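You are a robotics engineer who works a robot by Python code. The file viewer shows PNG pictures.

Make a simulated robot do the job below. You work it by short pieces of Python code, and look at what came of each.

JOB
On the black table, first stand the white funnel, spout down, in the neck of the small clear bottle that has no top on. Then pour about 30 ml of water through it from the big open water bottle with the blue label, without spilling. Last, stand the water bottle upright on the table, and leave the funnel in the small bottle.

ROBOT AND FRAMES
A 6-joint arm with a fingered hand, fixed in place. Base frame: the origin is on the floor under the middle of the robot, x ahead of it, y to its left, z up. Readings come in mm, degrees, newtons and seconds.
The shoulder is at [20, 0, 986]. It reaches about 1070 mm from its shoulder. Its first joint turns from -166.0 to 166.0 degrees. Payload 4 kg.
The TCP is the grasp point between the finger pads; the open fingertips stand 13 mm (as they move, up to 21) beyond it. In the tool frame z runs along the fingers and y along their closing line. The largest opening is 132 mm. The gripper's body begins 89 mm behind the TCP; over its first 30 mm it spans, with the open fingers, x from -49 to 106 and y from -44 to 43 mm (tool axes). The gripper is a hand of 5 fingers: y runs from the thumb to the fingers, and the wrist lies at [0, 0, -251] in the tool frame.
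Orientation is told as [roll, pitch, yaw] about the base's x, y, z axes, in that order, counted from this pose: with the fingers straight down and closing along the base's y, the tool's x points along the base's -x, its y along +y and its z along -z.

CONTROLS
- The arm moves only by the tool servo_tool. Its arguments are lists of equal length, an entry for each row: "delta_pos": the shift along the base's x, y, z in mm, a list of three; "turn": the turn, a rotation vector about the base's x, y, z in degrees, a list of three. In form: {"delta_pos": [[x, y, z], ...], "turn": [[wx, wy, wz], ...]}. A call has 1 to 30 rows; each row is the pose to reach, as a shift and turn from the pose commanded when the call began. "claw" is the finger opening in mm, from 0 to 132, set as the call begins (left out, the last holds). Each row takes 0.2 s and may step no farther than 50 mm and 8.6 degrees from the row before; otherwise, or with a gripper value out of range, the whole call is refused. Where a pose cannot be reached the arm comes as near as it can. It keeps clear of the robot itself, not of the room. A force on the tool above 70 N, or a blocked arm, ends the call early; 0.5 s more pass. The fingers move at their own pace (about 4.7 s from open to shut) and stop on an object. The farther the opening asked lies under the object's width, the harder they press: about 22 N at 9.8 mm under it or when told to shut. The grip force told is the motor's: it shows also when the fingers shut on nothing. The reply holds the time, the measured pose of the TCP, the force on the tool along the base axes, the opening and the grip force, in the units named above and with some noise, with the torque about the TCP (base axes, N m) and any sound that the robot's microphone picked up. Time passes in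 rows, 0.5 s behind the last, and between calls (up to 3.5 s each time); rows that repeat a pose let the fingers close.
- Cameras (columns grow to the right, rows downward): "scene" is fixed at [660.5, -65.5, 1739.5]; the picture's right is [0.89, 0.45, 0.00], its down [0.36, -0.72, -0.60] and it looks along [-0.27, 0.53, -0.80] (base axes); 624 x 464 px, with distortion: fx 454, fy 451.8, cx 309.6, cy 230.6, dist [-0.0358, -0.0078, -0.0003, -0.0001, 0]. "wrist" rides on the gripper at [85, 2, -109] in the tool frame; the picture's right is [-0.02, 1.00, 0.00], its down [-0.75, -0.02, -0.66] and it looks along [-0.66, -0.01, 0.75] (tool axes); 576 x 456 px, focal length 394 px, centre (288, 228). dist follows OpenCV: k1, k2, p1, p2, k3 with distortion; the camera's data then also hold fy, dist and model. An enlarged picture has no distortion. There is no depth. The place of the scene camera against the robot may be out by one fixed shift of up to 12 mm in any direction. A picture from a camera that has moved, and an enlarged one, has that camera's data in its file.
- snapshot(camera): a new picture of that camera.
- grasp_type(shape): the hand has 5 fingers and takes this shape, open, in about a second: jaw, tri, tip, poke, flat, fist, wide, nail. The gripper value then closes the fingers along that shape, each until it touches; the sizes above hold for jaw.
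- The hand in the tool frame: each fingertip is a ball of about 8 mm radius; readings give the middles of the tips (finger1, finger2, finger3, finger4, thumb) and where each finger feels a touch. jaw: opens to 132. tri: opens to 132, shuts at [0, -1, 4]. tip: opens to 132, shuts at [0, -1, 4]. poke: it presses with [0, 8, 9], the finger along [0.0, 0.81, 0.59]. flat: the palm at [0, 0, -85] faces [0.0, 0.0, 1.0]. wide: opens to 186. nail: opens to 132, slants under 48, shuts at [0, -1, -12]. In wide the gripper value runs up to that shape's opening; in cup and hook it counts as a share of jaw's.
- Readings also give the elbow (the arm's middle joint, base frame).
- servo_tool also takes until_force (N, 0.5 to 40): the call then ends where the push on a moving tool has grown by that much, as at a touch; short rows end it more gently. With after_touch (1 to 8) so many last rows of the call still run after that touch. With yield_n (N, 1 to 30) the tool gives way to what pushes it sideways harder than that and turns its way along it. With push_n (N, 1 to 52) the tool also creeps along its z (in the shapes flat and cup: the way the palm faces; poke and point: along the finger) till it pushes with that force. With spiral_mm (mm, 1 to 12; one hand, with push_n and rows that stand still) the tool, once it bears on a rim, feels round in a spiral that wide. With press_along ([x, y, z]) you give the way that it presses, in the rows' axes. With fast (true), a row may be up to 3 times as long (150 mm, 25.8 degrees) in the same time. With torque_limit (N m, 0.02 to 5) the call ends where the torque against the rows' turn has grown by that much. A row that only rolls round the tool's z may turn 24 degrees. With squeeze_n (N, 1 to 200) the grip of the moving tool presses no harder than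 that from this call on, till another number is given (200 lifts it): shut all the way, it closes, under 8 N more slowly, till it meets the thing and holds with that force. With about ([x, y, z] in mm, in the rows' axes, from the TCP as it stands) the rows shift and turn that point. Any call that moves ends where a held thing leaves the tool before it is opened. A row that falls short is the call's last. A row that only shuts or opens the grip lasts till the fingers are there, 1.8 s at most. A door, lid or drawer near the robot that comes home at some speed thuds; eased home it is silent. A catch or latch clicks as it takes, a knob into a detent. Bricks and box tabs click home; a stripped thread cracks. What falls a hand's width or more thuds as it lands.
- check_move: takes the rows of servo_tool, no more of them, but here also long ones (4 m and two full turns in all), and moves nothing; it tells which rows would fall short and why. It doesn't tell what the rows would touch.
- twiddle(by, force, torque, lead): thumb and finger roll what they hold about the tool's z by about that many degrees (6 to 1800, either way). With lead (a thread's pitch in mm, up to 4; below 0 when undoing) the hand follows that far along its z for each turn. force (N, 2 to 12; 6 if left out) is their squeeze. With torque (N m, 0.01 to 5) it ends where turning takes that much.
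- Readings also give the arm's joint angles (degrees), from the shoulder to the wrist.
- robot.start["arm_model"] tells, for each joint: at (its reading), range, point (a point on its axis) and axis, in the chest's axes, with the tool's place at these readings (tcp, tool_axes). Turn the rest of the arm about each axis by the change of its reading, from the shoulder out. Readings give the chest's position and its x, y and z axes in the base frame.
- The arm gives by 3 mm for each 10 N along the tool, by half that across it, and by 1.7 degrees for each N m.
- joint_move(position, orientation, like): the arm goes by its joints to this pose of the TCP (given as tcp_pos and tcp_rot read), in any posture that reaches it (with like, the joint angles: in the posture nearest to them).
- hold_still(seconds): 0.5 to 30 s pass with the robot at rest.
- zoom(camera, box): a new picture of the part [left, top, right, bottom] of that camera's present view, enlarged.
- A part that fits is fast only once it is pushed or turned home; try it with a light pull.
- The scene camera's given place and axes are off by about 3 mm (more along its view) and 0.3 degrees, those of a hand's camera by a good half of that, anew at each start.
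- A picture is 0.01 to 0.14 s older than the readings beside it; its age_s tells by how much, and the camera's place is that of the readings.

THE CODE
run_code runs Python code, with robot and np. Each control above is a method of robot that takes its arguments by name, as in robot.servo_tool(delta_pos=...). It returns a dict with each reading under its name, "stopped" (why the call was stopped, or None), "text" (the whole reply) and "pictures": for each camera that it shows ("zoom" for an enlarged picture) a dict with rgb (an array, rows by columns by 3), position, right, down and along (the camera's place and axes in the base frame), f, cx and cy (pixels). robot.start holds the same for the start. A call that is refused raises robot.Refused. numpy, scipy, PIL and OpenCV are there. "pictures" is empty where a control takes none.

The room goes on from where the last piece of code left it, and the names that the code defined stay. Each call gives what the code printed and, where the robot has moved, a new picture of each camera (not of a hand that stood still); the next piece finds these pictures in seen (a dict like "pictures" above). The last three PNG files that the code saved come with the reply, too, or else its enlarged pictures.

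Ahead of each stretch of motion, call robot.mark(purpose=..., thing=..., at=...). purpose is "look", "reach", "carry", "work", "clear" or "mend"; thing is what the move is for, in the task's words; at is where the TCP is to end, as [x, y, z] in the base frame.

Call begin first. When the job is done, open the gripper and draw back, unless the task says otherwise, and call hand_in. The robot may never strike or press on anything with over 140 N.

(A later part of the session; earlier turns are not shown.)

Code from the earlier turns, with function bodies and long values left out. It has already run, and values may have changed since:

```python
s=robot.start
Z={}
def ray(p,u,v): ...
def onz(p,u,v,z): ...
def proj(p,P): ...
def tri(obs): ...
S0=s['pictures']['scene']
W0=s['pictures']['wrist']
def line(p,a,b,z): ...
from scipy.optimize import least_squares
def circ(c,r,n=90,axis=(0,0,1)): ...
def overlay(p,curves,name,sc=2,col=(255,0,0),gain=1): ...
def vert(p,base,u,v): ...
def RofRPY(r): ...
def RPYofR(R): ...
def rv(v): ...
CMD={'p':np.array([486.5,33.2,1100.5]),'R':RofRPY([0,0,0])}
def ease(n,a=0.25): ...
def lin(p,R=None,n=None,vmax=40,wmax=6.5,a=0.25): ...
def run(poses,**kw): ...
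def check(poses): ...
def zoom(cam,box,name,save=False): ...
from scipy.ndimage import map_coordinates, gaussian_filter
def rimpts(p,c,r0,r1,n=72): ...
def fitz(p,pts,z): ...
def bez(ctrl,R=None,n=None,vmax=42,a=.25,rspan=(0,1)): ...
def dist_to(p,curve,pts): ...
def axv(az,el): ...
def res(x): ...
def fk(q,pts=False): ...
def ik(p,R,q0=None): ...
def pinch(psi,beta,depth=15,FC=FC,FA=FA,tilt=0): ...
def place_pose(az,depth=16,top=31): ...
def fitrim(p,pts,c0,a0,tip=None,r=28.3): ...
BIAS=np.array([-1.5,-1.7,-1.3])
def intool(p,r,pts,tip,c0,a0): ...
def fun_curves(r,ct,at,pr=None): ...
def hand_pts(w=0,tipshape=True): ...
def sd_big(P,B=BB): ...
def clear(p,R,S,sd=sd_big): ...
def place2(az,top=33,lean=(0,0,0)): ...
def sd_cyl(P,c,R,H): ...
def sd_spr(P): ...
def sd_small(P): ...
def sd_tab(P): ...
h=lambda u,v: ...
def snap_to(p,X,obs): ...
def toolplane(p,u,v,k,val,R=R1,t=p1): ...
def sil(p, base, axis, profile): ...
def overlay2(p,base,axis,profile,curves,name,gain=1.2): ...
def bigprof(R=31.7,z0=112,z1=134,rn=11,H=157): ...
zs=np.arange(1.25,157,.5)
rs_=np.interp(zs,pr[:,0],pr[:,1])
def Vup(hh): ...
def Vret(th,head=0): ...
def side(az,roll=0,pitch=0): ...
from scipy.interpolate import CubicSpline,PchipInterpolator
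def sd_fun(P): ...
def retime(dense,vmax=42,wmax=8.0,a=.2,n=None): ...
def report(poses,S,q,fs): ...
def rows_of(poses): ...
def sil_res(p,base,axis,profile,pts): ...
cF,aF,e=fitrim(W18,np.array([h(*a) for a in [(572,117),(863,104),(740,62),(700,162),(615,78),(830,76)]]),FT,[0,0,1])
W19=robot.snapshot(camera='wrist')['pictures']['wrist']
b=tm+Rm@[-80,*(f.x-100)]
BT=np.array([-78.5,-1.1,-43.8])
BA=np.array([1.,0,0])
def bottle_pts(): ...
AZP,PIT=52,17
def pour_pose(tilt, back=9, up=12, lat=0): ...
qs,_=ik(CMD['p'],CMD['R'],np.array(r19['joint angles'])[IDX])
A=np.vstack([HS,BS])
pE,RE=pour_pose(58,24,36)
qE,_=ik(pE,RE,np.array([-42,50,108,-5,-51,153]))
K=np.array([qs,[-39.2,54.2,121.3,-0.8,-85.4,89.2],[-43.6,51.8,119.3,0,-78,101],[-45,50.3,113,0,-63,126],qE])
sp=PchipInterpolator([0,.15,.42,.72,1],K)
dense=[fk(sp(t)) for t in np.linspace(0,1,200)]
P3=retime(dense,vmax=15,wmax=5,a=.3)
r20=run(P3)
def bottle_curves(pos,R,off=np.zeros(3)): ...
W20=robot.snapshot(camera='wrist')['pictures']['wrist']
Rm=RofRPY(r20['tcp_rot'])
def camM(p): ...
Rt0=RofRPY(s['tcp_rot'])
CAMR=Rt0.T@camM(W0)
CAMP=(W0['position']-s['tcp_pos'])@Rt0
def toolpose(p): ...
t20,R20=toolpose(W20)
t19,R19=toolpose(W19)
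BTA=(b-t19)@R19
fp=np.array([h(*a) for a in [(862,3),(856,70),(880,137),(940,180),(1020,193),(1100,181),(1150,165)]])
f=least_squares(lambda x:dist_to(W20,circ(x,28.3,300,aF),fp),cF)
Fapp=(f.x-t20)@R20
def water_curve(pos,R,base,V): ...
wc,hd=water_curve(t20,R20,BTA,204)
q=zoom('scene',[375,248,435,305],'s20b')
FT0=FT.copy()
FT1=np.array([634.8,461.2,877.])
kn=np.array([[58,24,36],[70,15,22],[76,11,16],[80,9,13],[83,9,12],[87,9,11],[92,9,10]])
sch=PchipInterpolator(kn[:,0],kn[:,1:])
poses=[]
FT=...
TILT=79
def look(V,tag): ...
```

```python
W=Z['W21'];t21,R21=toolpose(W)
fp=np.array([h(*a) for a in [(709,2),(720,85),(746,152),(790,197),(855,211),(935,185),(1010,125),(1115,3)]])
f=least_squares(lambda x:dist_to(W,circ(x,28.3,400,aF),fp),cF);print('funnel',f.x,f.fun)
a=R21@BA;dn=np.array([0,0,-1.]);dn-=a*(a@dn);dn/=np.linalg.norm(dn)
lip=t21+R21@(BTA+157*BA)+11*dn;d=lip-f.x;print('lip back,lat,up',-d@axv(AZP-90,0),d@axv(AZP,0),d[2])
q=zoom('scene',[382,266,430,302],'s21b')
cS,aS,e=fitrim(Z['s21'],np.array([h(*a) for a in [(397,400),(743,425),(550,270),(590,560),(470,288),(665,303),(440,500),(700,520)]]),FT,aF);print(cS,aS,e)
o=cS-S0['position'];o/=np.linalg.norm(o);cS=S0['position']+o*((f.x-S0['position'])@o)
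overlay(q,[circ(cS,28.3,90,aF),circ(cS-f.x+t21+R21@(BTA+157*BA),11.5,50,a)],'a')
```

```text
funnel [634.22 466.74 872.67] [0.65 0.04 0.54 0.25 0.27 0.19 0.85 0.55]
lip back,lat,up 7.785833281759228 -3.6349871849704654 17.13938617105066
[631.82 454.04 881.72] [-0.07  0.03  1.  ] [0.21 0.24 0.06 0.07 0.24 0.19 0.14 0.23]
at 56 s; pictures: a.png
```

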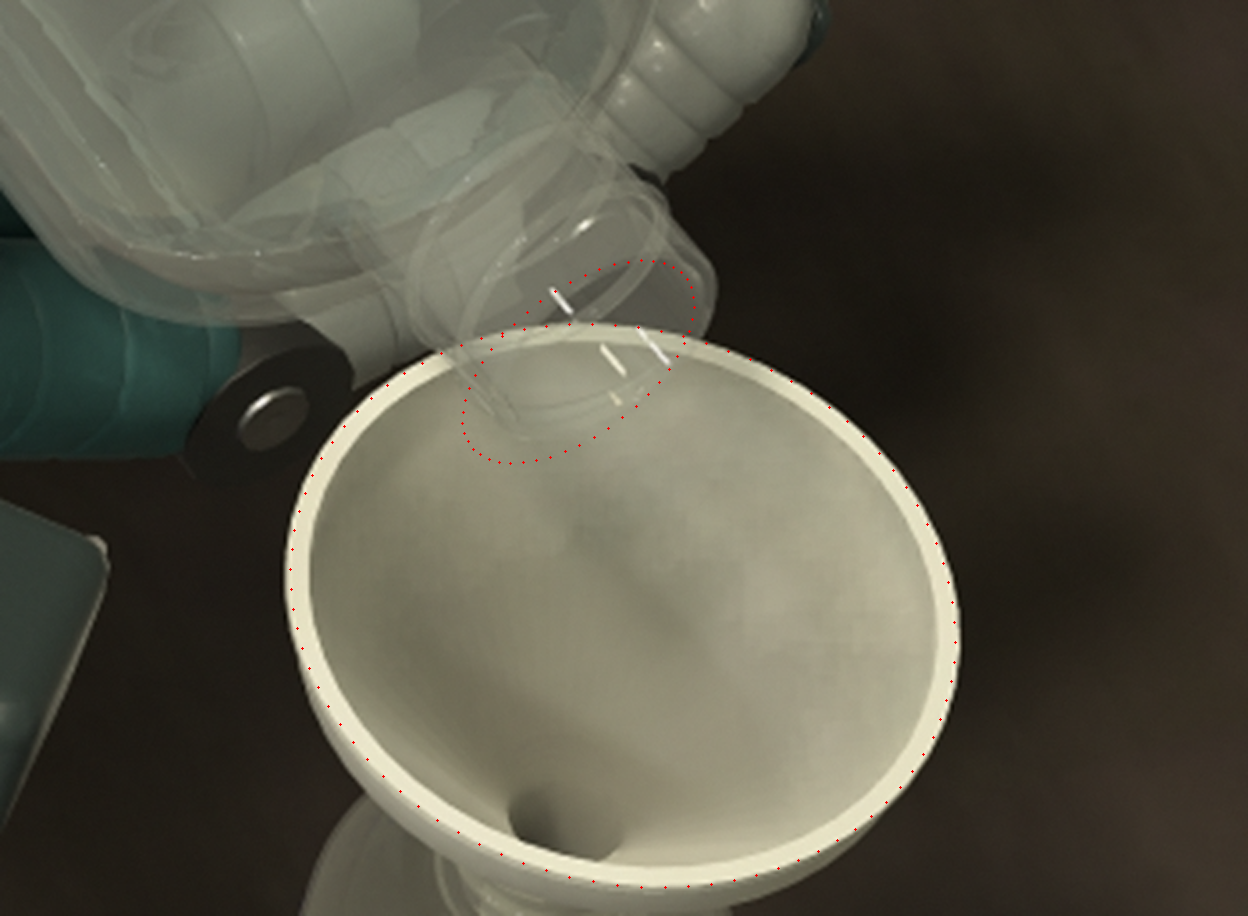

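```python
def tilt_to(T1,n,dFT=(0,0,0),hold=0):
    global FT,TILT
    F0=FT.copy();poses=[]
    for t in ease(n,.45):
        FT=F0+np.array(dFT)*t;T=TILT+(T1-TILT)*t;poses.append(pour_pose(T,*sch(T)))
    TILT=T1
    robot.mark(purpose="work",thing="pour water through the funnel",at=poses[-1][0].round().tolist())
    return run(poses+[poses[-1]]*hold)
r22=tilt_to(83.3,7,(0,0,-2))
look(200,'22')
```

```text
clock: 57.7
tcp_pos: [591.4, 546.9, 874.8]
tcp_rot: [-73.2, 6.8, 141.9]
wrist_force: [0.0, 0.0, -2.6]
torque: [0.02, -0.06, 0.0]
grip_width: 18.9
grasp_force: 16.1
shape: jaw
fingertips: [[34.7, 10.4, 4.0], [13.0, 9.9, 3.5], [-12.3, 10.5, 4.3], [-34.8, 10.9, 4.8], [0.2, -19.4, 1.0]]
touch: [[35.1, 28.7, -31.1], [12.7, 28.8, -30.5], [-12.2, 29.4, -31.4], [-35.0, 28.6, -30.5], [-0.3, -28.8, -27.5]]
joint angles: [-38.6, 49.0, 0.0, 106.8, -16.1, -47.5, 157.6]
elbow: [307.7, 231.4, 1257.3]
joints allow a turn about the tool's z of: [10.0, -330.0]
chest position: [-0.8, -0.1, 986.6]
chest axes: [[1.0, 0.0, 0.0], [0.0, 1.0, 0.0], [0.0, 0.0, 1.0]]
CMD [592.12 547.29 874.92] [-73.    6.7 142. ]
tilt 83.08390941330582 head 0.12782017348132868
at 58 s; pictures: scene, wrist, a.png, b.png
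```

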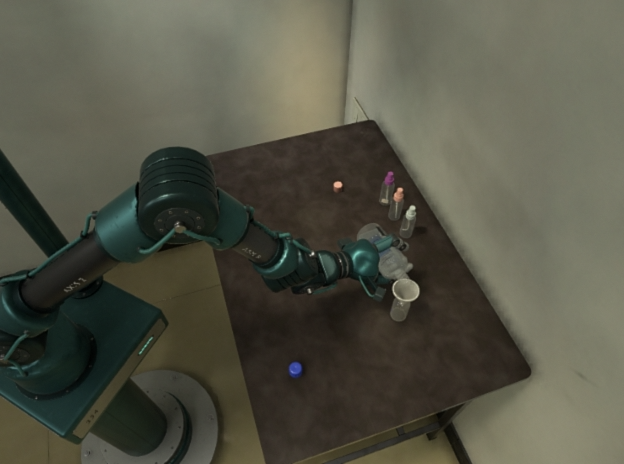

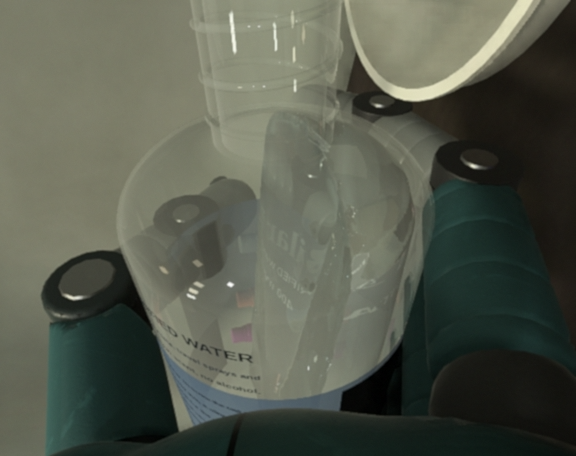

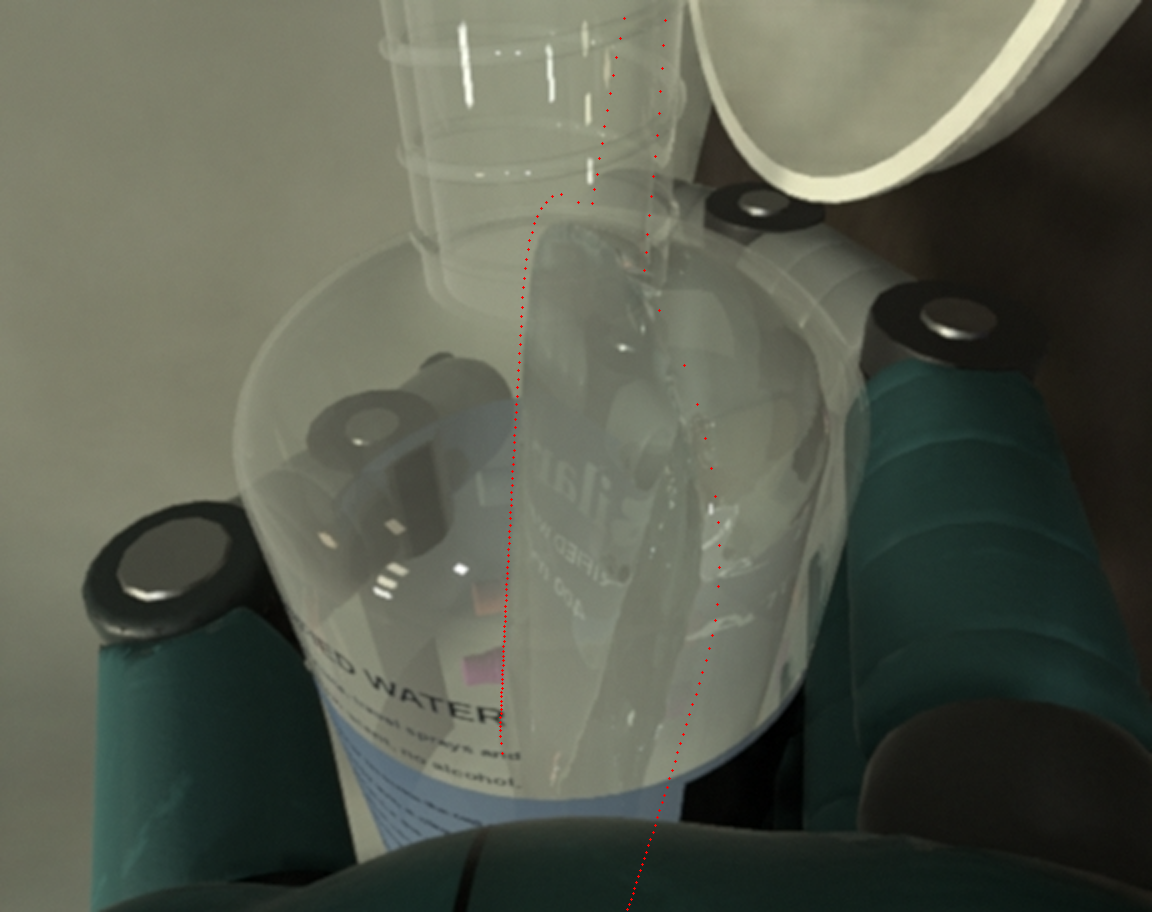

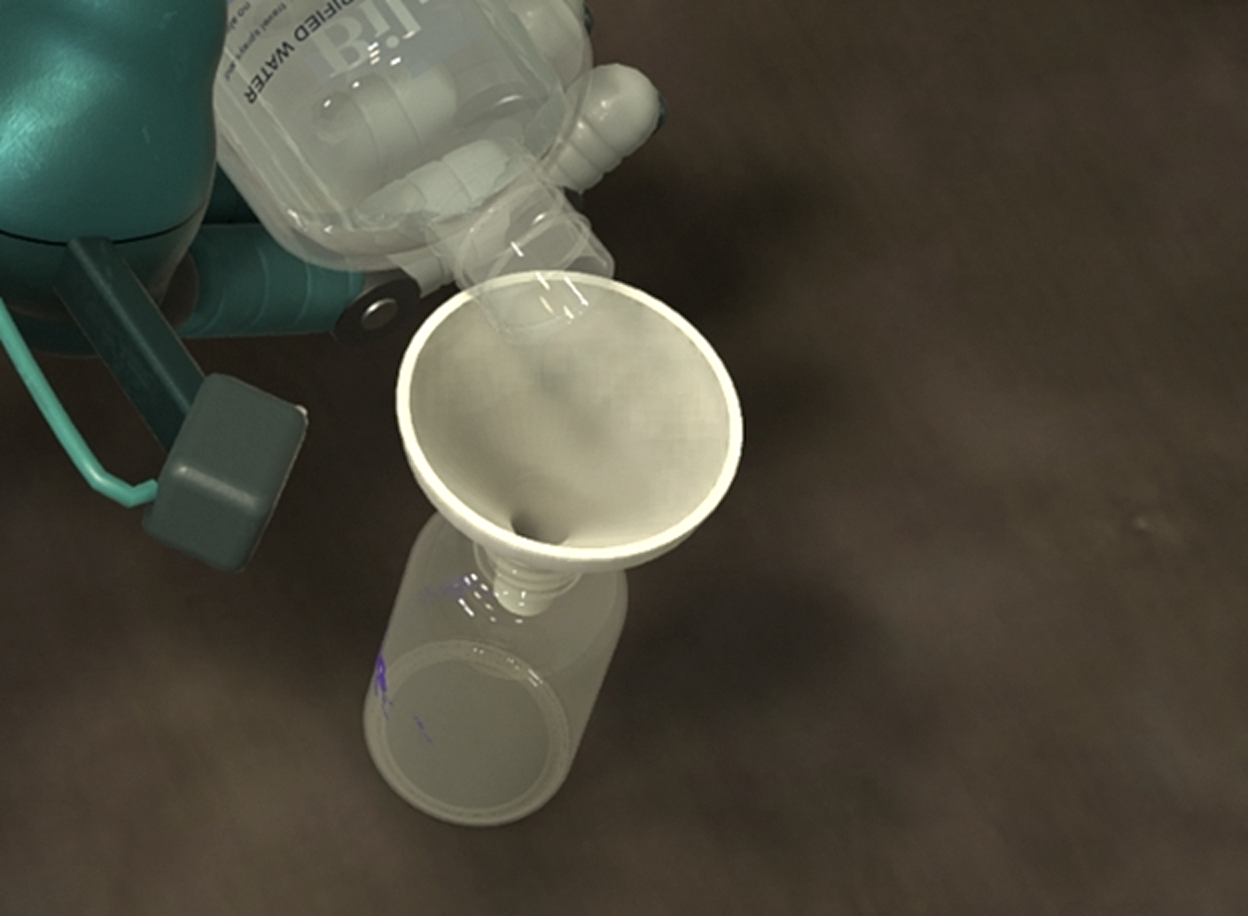

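```python
r23=tilt_to(85.3,5)
look(190,'23')
```

```text
clock: 59.6
tcp_pos: [592.5, 548.1, 876.5]
tcp_rot: [-73.0, 4.7, 141.9]
wrist_force: [-0.3, 0.0, -2.5]
torque: [0.11, -0.05, 0.01]
grip_width: 18.9
grasp_force: 16.3
shape: jaw
fingertips: [[34.7, 10.4, 4.0], [13.0, 9.9, 3.5], [-12.3, 10.5, 4.3], [-34.8, 10.9, 4.8], [0.2, -19.4, 1.0]]
touch: [[34.9, 28.9, -31.2], [12.4, 29.4, -31.4], [-12.0, 29.4, -31.1], [-34.9, 28.2, -30.4], [-0.3, -28.6, -27.8]]
joint angles: [-38.2, 48.9, 0.0, 106.5, -17.3, -46.9, 158.7]
elbow: [310.7, 228.5, 1253.7]
joints allow a turn about the tool's z of: [10.0, -330.0]
chest position: [-0.8, -0.1, 986.6]
chest axes: [[1.0, 0.0, 0.0], [0.0, 1.0, 0.0], [0.0, 0.0, 1.0]]
CMD [591.83 547.52 877.11] [-73.    4.7 142. ]
tilt 85.17964253586507 head 2.1780721230520044
at 62 s; pictures: scene, wrist, a.png, b.png
```

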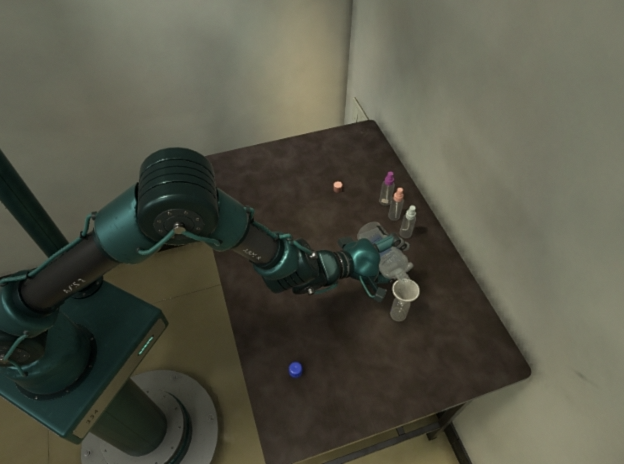

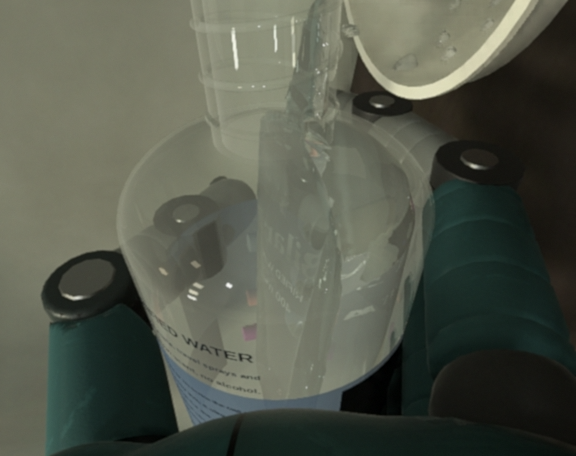

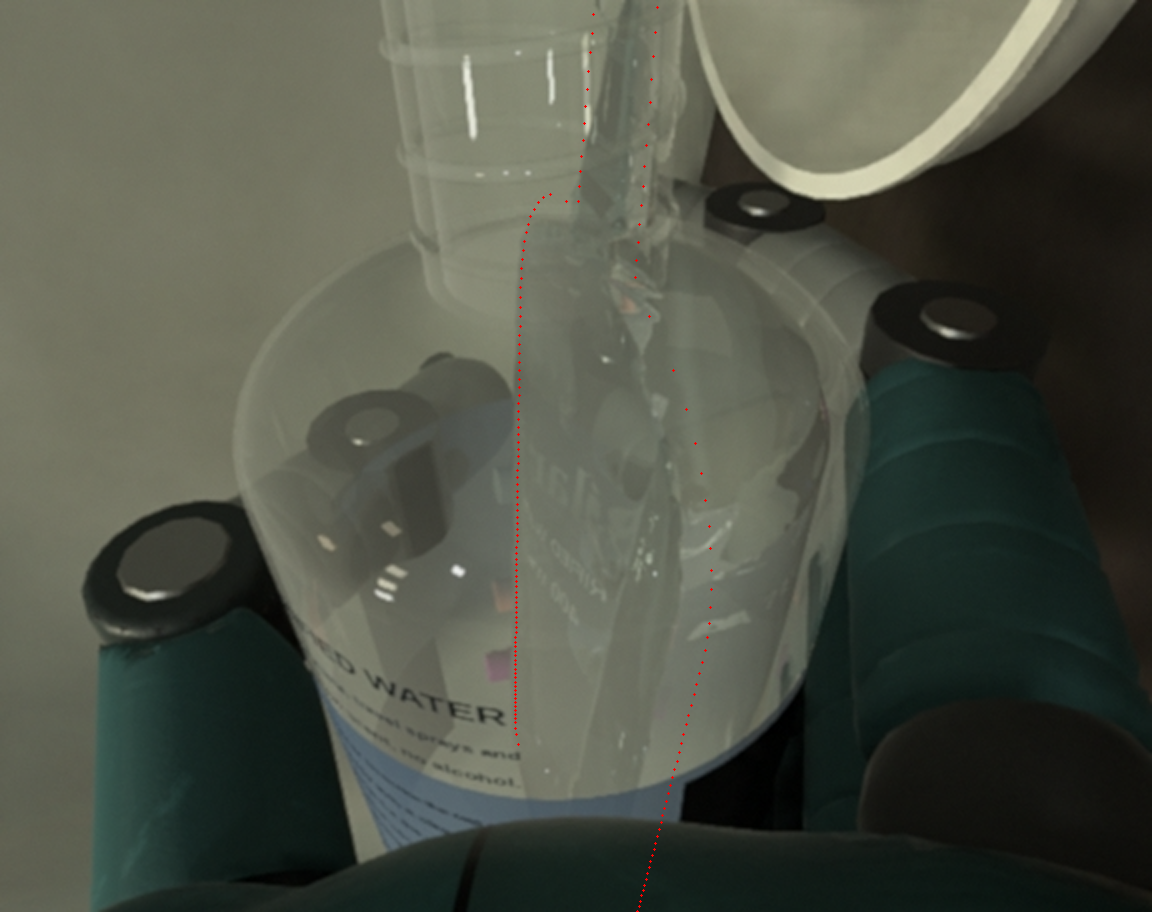

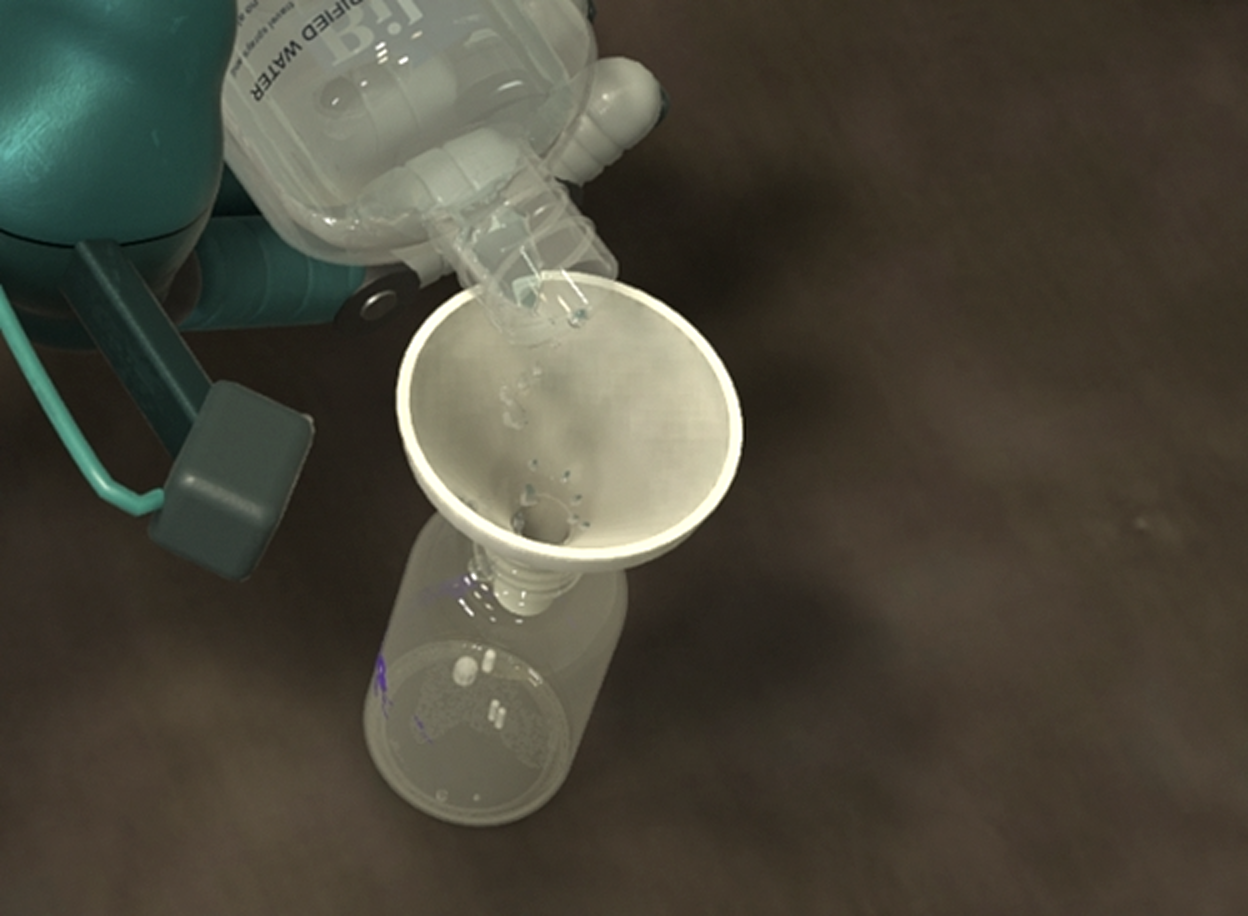

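```python
SB=onz(Z['small2'],277.5,300.5,762);SB[2]=760
def level(tag,hs=(),name='c'):
    q=zoom('scene',[374,288,426,326],'l'+tag)
    overlay(q,[circ(SB+[0,0,z],18,40) for z in hs],name,gain=1.5)
    return q
level('23',(10,20,31))
q=zoom('scene',[350,255,460,335],'s23c');overlay(q,[],'b',gain=1.3)
p=zoom('wrist',[280,0,576,160],'w23c',True)
```

```text
at 68 s; pictures: c.png, b.png, w23c.png
```

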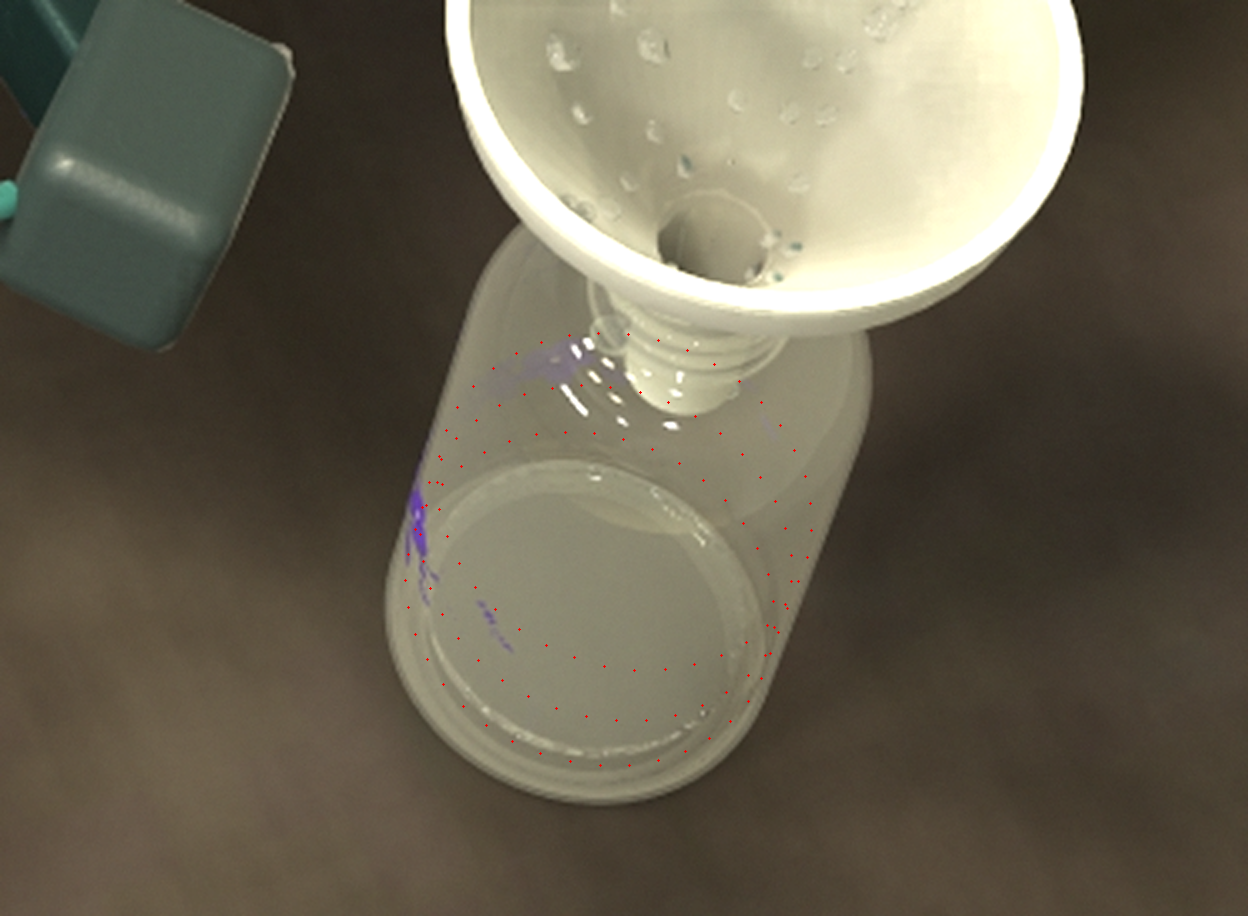

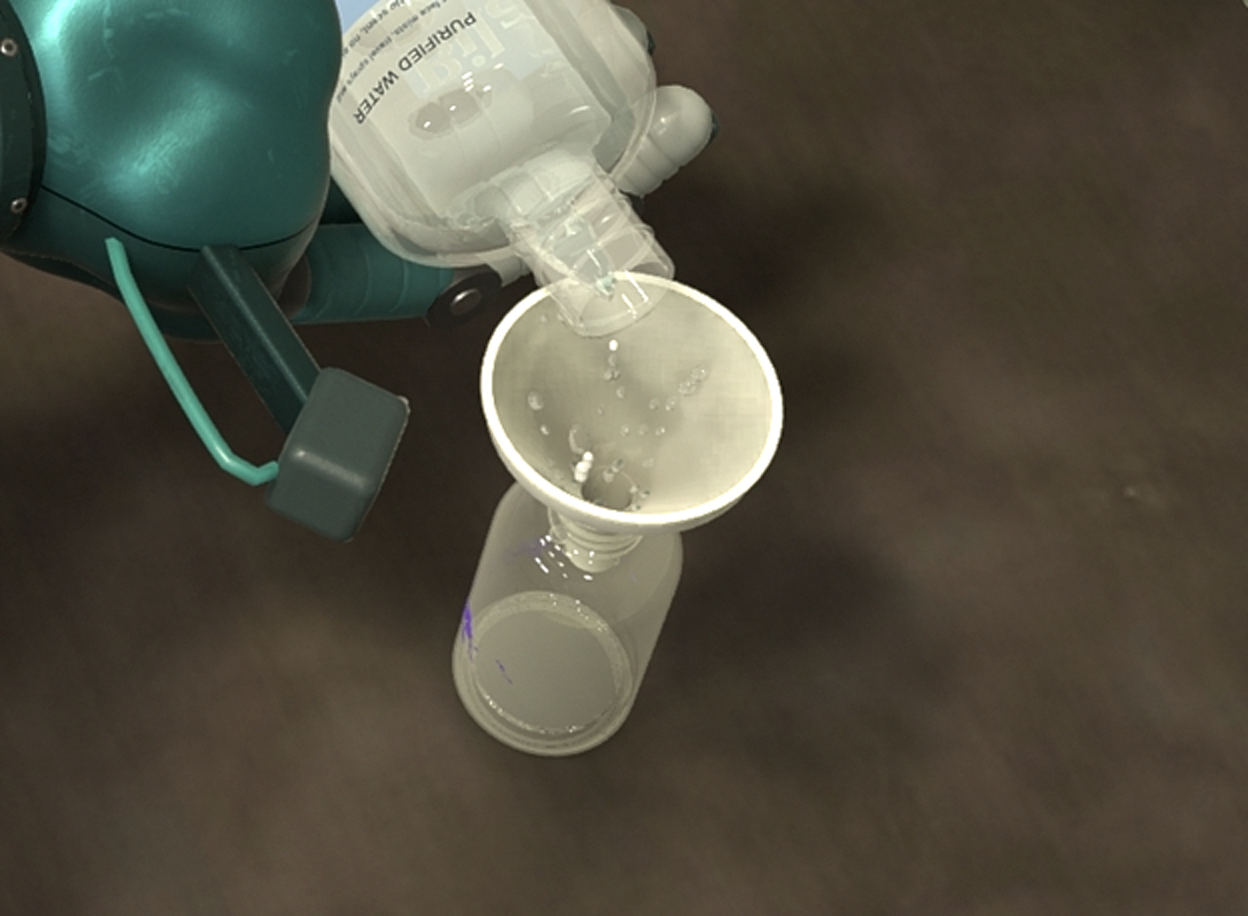

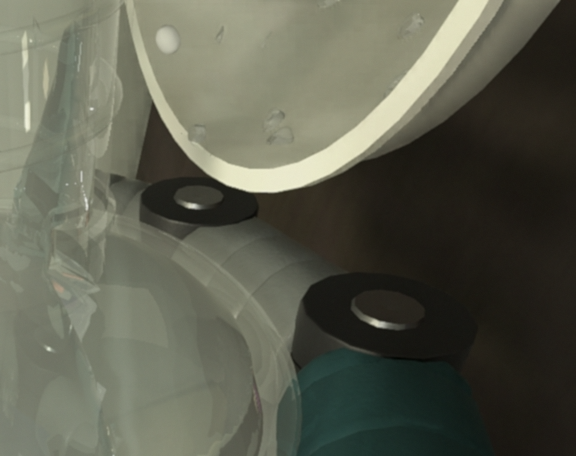

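```python
r24=tilt_to(86.7,4,axv(AZP-90,0)*1.5+[0,0,-.5],hold=6)
level('24',(20,31))
```

```text
clock: 71.1
tcp_pos: [592.5, 546.0, 877.8]
tcp_rot: [-72.9, 3.4, 141.8]
wrist_force: [0.1, -0.4, -1.3]
mean force: [-0.19, 0.3, -2.12]
torque: [0.09, -0.11, 0.0]
grip_width: 18.9
grasp_force: 16.1
shape: jaw
fingertips: [[34.7, 10.4, 4.0], [13.0, 9.9, 3.5], [-12.3, 10.5, 4.3], [-34.8, 10.9, 4.8], [0.2, -19.4, 1.0]]
touch: [[35.4, 29.0, -30.3], [11.6, 28.7, -31.3], [-11.9, 28.7, -30.0], [-34.4, 28.2, -31.0], [0.7, -28.7, -28.2]]
joint angles: [-37.8, 48.8, 0.0, 106.4, -18.2, -46.2, 159.2]
elbow: [311.6, 225.6, 1253.5]
joints allow a turn about the tool's z of: [10.0, -330.0]
chest position: [-0.8, -0.1, 986.6]
chest axes: [[1.0, 0.0, 0.0], [0.0, 1.0, 0.0], [0.0, 0.0, 1.0]]
CMD [592.85 546.72 878.2 ] [-73.    3.3 142. ]
at 72 s; pictures: scene, wrist, c.png
```

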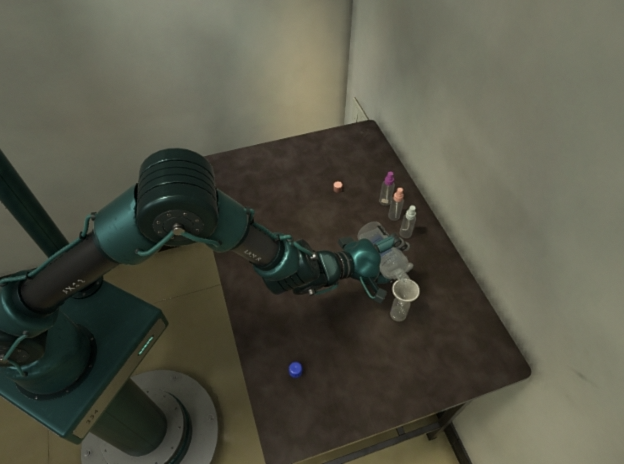

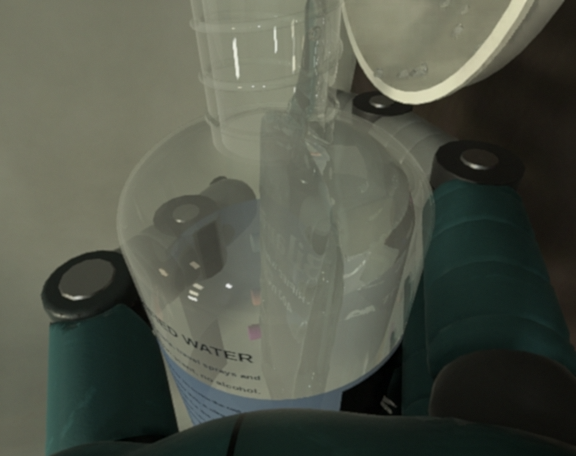

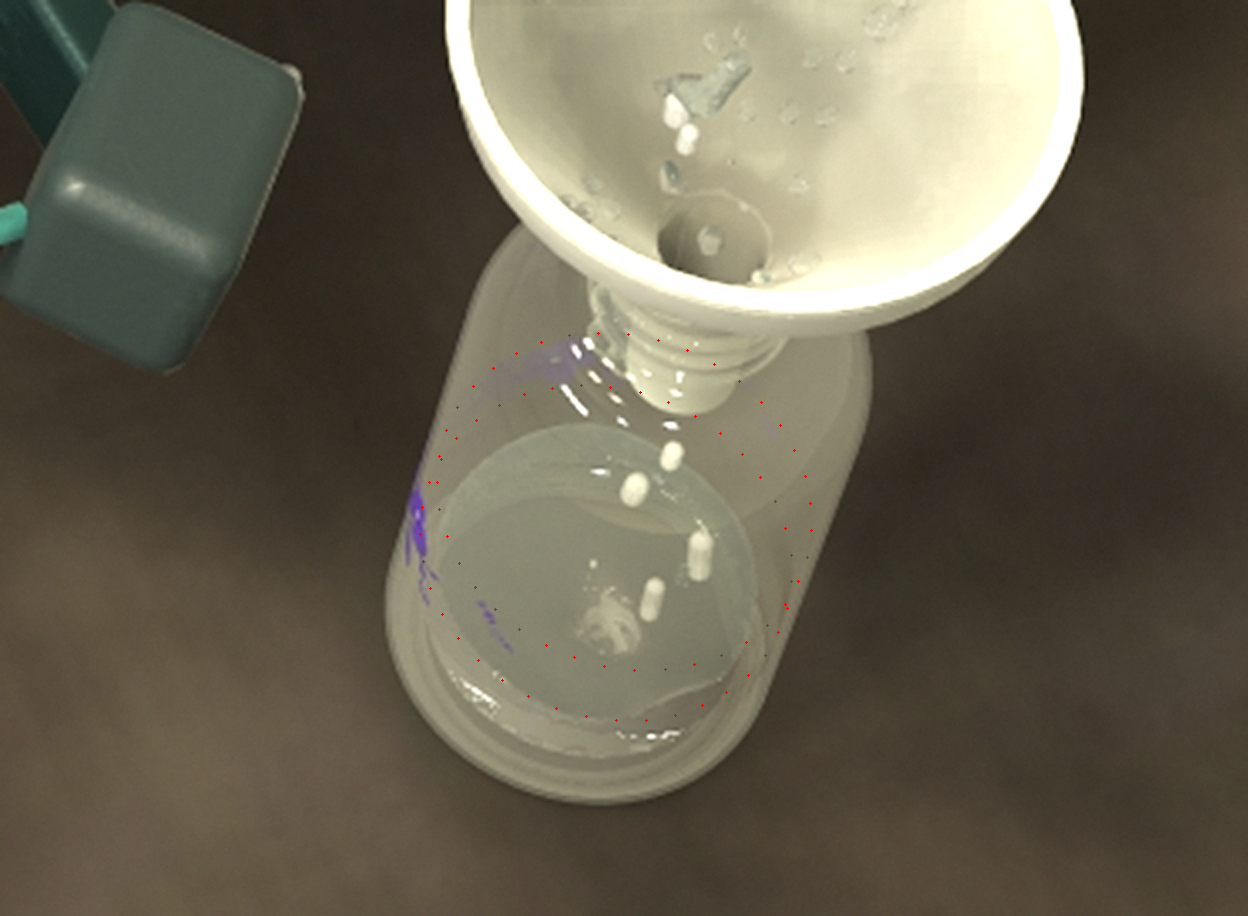

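```python
def level(tag,hs=(),name='c',r=16.2):
    q=zoom('scene',[374,288,426,326],'l'+tag)
    overlay(q,[circ(SB+[0,0,z],r,24) for z in hs],name,gain=1.5)
    return q
level('25',(7,20))
for z in (2,5,7,10,15,20,25,30,35,40,45):
    c=(proj(Z['l25'],circ(SB+[0,0,z],16.2,90))+.5)*2-.5;print(z,c.min(0).round(),c.max(0).round())
```

```text
2 [412. 485.] [742. 784.]
5 [416. 471.] [747. 771.]
7 [419. 462.] [750. 762.]
10 [424. 448.] [755. 749.]
15 [431. 425.] [764. 726.]
20 [439. 401.] [773. 703.]
25 [446. 378.] [782. 680.]
30 [454. 354.] [791. 657.]
35 [461. 330.] [800. 634.]
40 [469. 306.] [809. 611.]
45 [477. 281.] [818. 587.]
at 76 s; pictures: c.png
```

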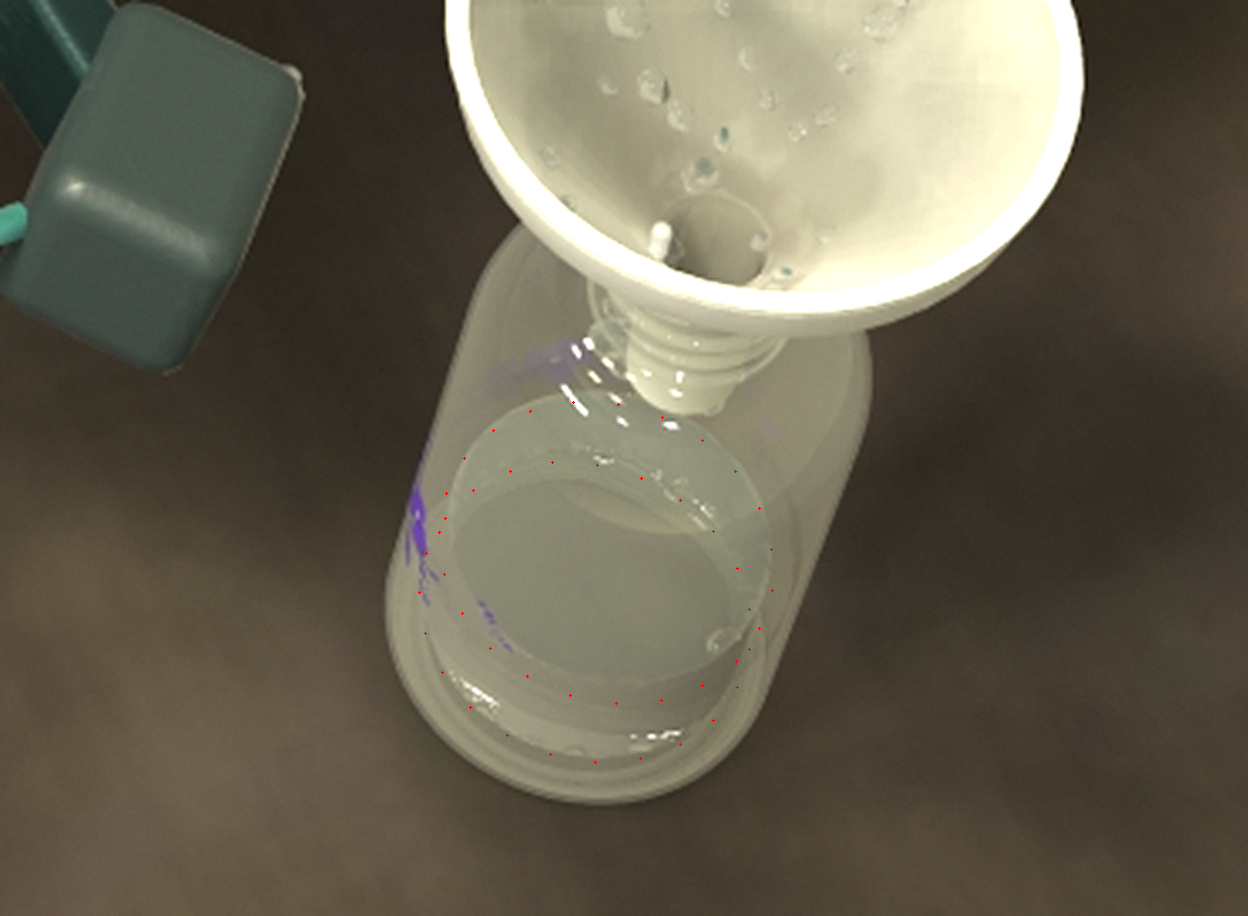

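```python
Z['W26']=robot.snapshot(camera='wrist')['pictures']['wrist']
level('26',(7,25),r=15.7)
def waterline(W,V0):
    t,R=toolpose(W);g=gaussian_filter(W['rgb'].astype(float).mean(2),(3,.7));gx=np.gradient(g,axis=1)
    out=[]
    for rng in ((132,172),(205,260),(290,385)):
        best=[]
        for V in np.arange(V0-35,V0+25,.5):
            wc,_=water_curve(t,R,BTA,V);q=proj(W,wc);m=(q[:,0]<295)&(q[:,1]>rng[0])&(q[:,1]<rng[1])
            best.append((map_coordinates(gx,[q[m,1],q[m,0]],order=1).mean(),V))
        out.append(min(best))
    return np.degrees(np.arccos(R[2,0])),np.array(out).T
for k_ in ('W21','W22','W23','W26'): print(k_,waterline(Z[k_],190))
```

```text
W21 (np.float64(79.10819401053939), array([[ -5.51,  -0.38,  -0.98],
       [194.  , 167.  , 214.  ]]))
W22 (np.float64(83.08390941330582), array([[ -6.22,  -0.95,  -0.99],
       [193.5 , 155.  , 207.5 ]]))
W23 (np.float64(85.17964253586507), array([[ -5.18,  -0.76,  -0.6 ],
       [194.  , 157.  , 195.5 ]]))
W26 (np.float64(86.41644517906154), array([[ -6.13,  -0.26,  -1.53],
       [174.  , 164.  , 176.5 ]]))
at 81 s; pictures: c.png
```

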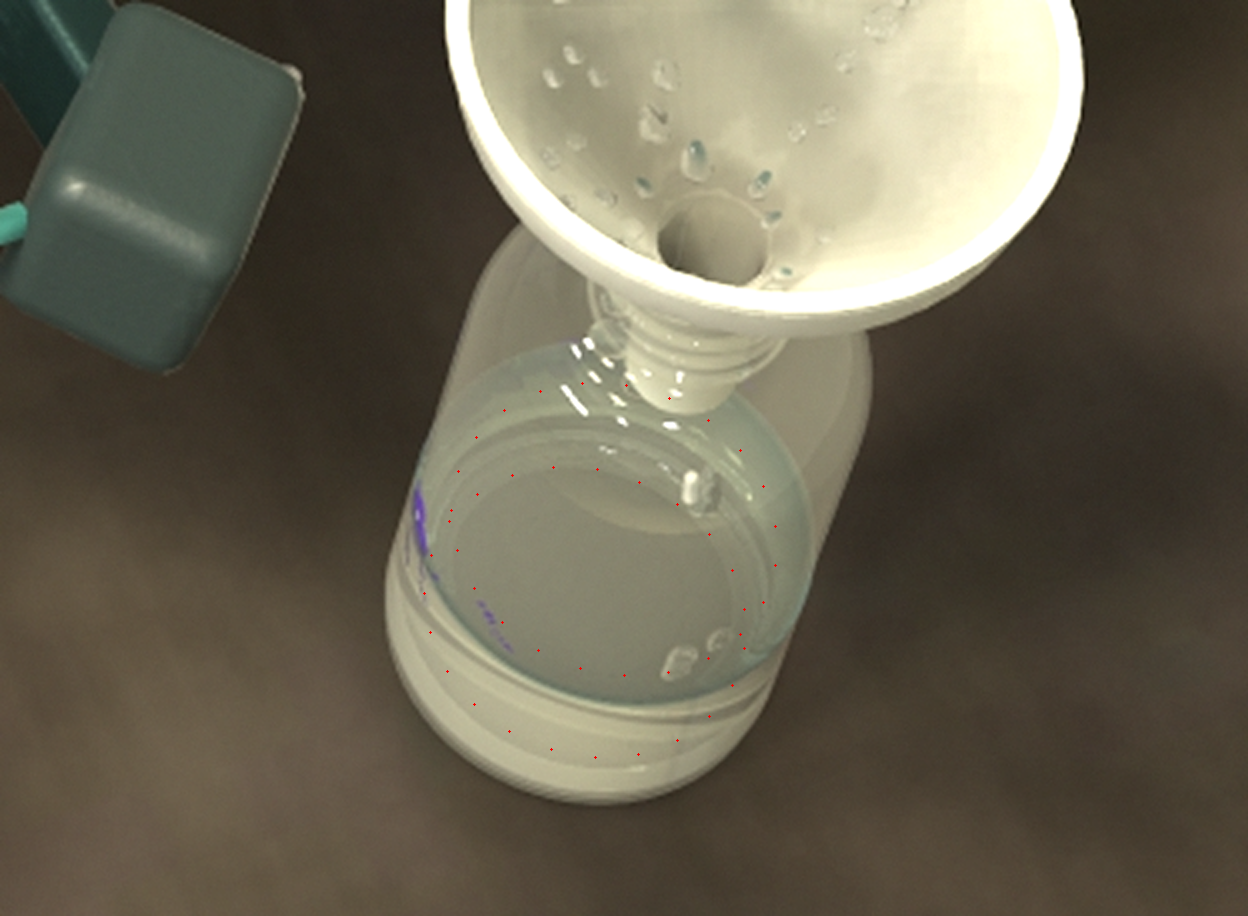

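```python
def vread(W):
    t,R=toolpose(W);g=gaussian_filter(W['rgb'].astype(float).mean(2),(3,.7));gx=np.gradient(g,axis=1);best=[]
    for V in np.arange(150,185,.5):
        wc,_=water_curve(t,R,BTA,V);q=proj(W,wc);m=(q[:,0]<295)&(q[:,1]>132)&(q[:,1]<172)
        best.append((map_coordinates(gx,[q[m,1],q[m,0]],order=1).mean(),V))
    return min(best)
r25=tilt_to(87.75,4,hold=5)
for i in range(8):
    rr=robot.snapshot(camera='wrist');g_,V=vread(rr['pictures']['wrist']);print(rr.get('clock'),round(g_,1),194-V)
    if 194-V>=31: break
if 194-V>=29.5:
    r26=tilt_to(79,6,[0,0,1.5])
    Z['W27']=robot.snapshot(camera='wrist')['pictures']['wrist'];print('after',194-vread(Z['W27'])[1])
level('27',(40,),r=18.3);
```

```text
clock: 83.6
tcp_pos: [592.5, 545.3, 878.8]
tcp_rot: [-73.0, 2.3, 141.9]
wrist_force: [-0.4, -0.4, -1.6]
mean force: [-0.08, -0.09, -1.94]
torque: [0.05, -0.06, -0.02]
grip_width: 18.9
grasp_force: 15.6
shape: jaw
fingertips: [[34.7, 10.4, 4.0], [13.0, 9.9, 3.5], [-12.3, 10.5, 4.3], [-34.8, 10.9, 4.8], [0.2, -19.4, 1.0]]
touch: [[35.0, 28.4, -31.8], [12.1, 28.9, -31.3], [-12.0, 29.4, -31.1], [-35.1, 29.3, -31.4], [-0.5, -27.9, -27.7]]
joint angles: [-37.6, 48.7, 0.0, 106.5, -18.9, -46.2, 159.7]
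elbow: [311.8, 223.8, 1252.8]
joints allow a turn about the tool's z of: [10.0, -330.0]
chest position: [-0.8, -0.1, 986.6]
chest axes: [[1.0, 0.0, 0.0], [0.0, 1.0, 0.0], [0.0, 0.0, 1.0]]
CMD [592.76 546.79 879.4 ] [-73.     2.25 142.  ]
None -6.4 25.0
None -7.1 26.0
None -7.3 27.5
None -6.7 29.0
None -7.5 30.5
None -6.7 30.5
None -6.7 30.5
None -7.0 31.0
clock: 90.4
tcp_pos: [592.9, 543.8, 871.1]
tcp_rot: [-73.0, 10.6, 142.0]
wrist_force: [0.2, 0.2, -1.8]
torque: [0.02, -0.09, 0.0]
grip_width: 18.9
grasp_force: 15.8
shape: jaw
fingertips: [[34.7, 10.4, 4.0], [13.0, 9.9, 3.5], [-12.3, 10.5, 4.3], [-34.8, 10.9, 4.8], [0.2, -19.4, 1.0]]
touch: [[34.7, 29.4, -30.9], [11.7, 29.3, -31.3], [-12.4, 28.8, -31.0], [-35.0, 29.3, -31.3], [0.0, -28.9, -27.8]]
joint angles: [-39.0, 49.3, 0.0, 106.8, -14.2, -48.4, 155.3]
elbow: [308.2, 235.3, 1250.3]
joints allow a turn about the tool's z of: [10.0, -320.0]
chest position: [-0.8, -0.1, 986.6]
chest axes: [[1.0, 0.0, 0.0], [0.0, 1.0, 0.0], [0.0, 0.0, 1.0]]
CMD [594.02 545.8  871.78] [-73.  11. 142.]
after 33.0
at 91 s; pictures: scene, wrist, c.png
```

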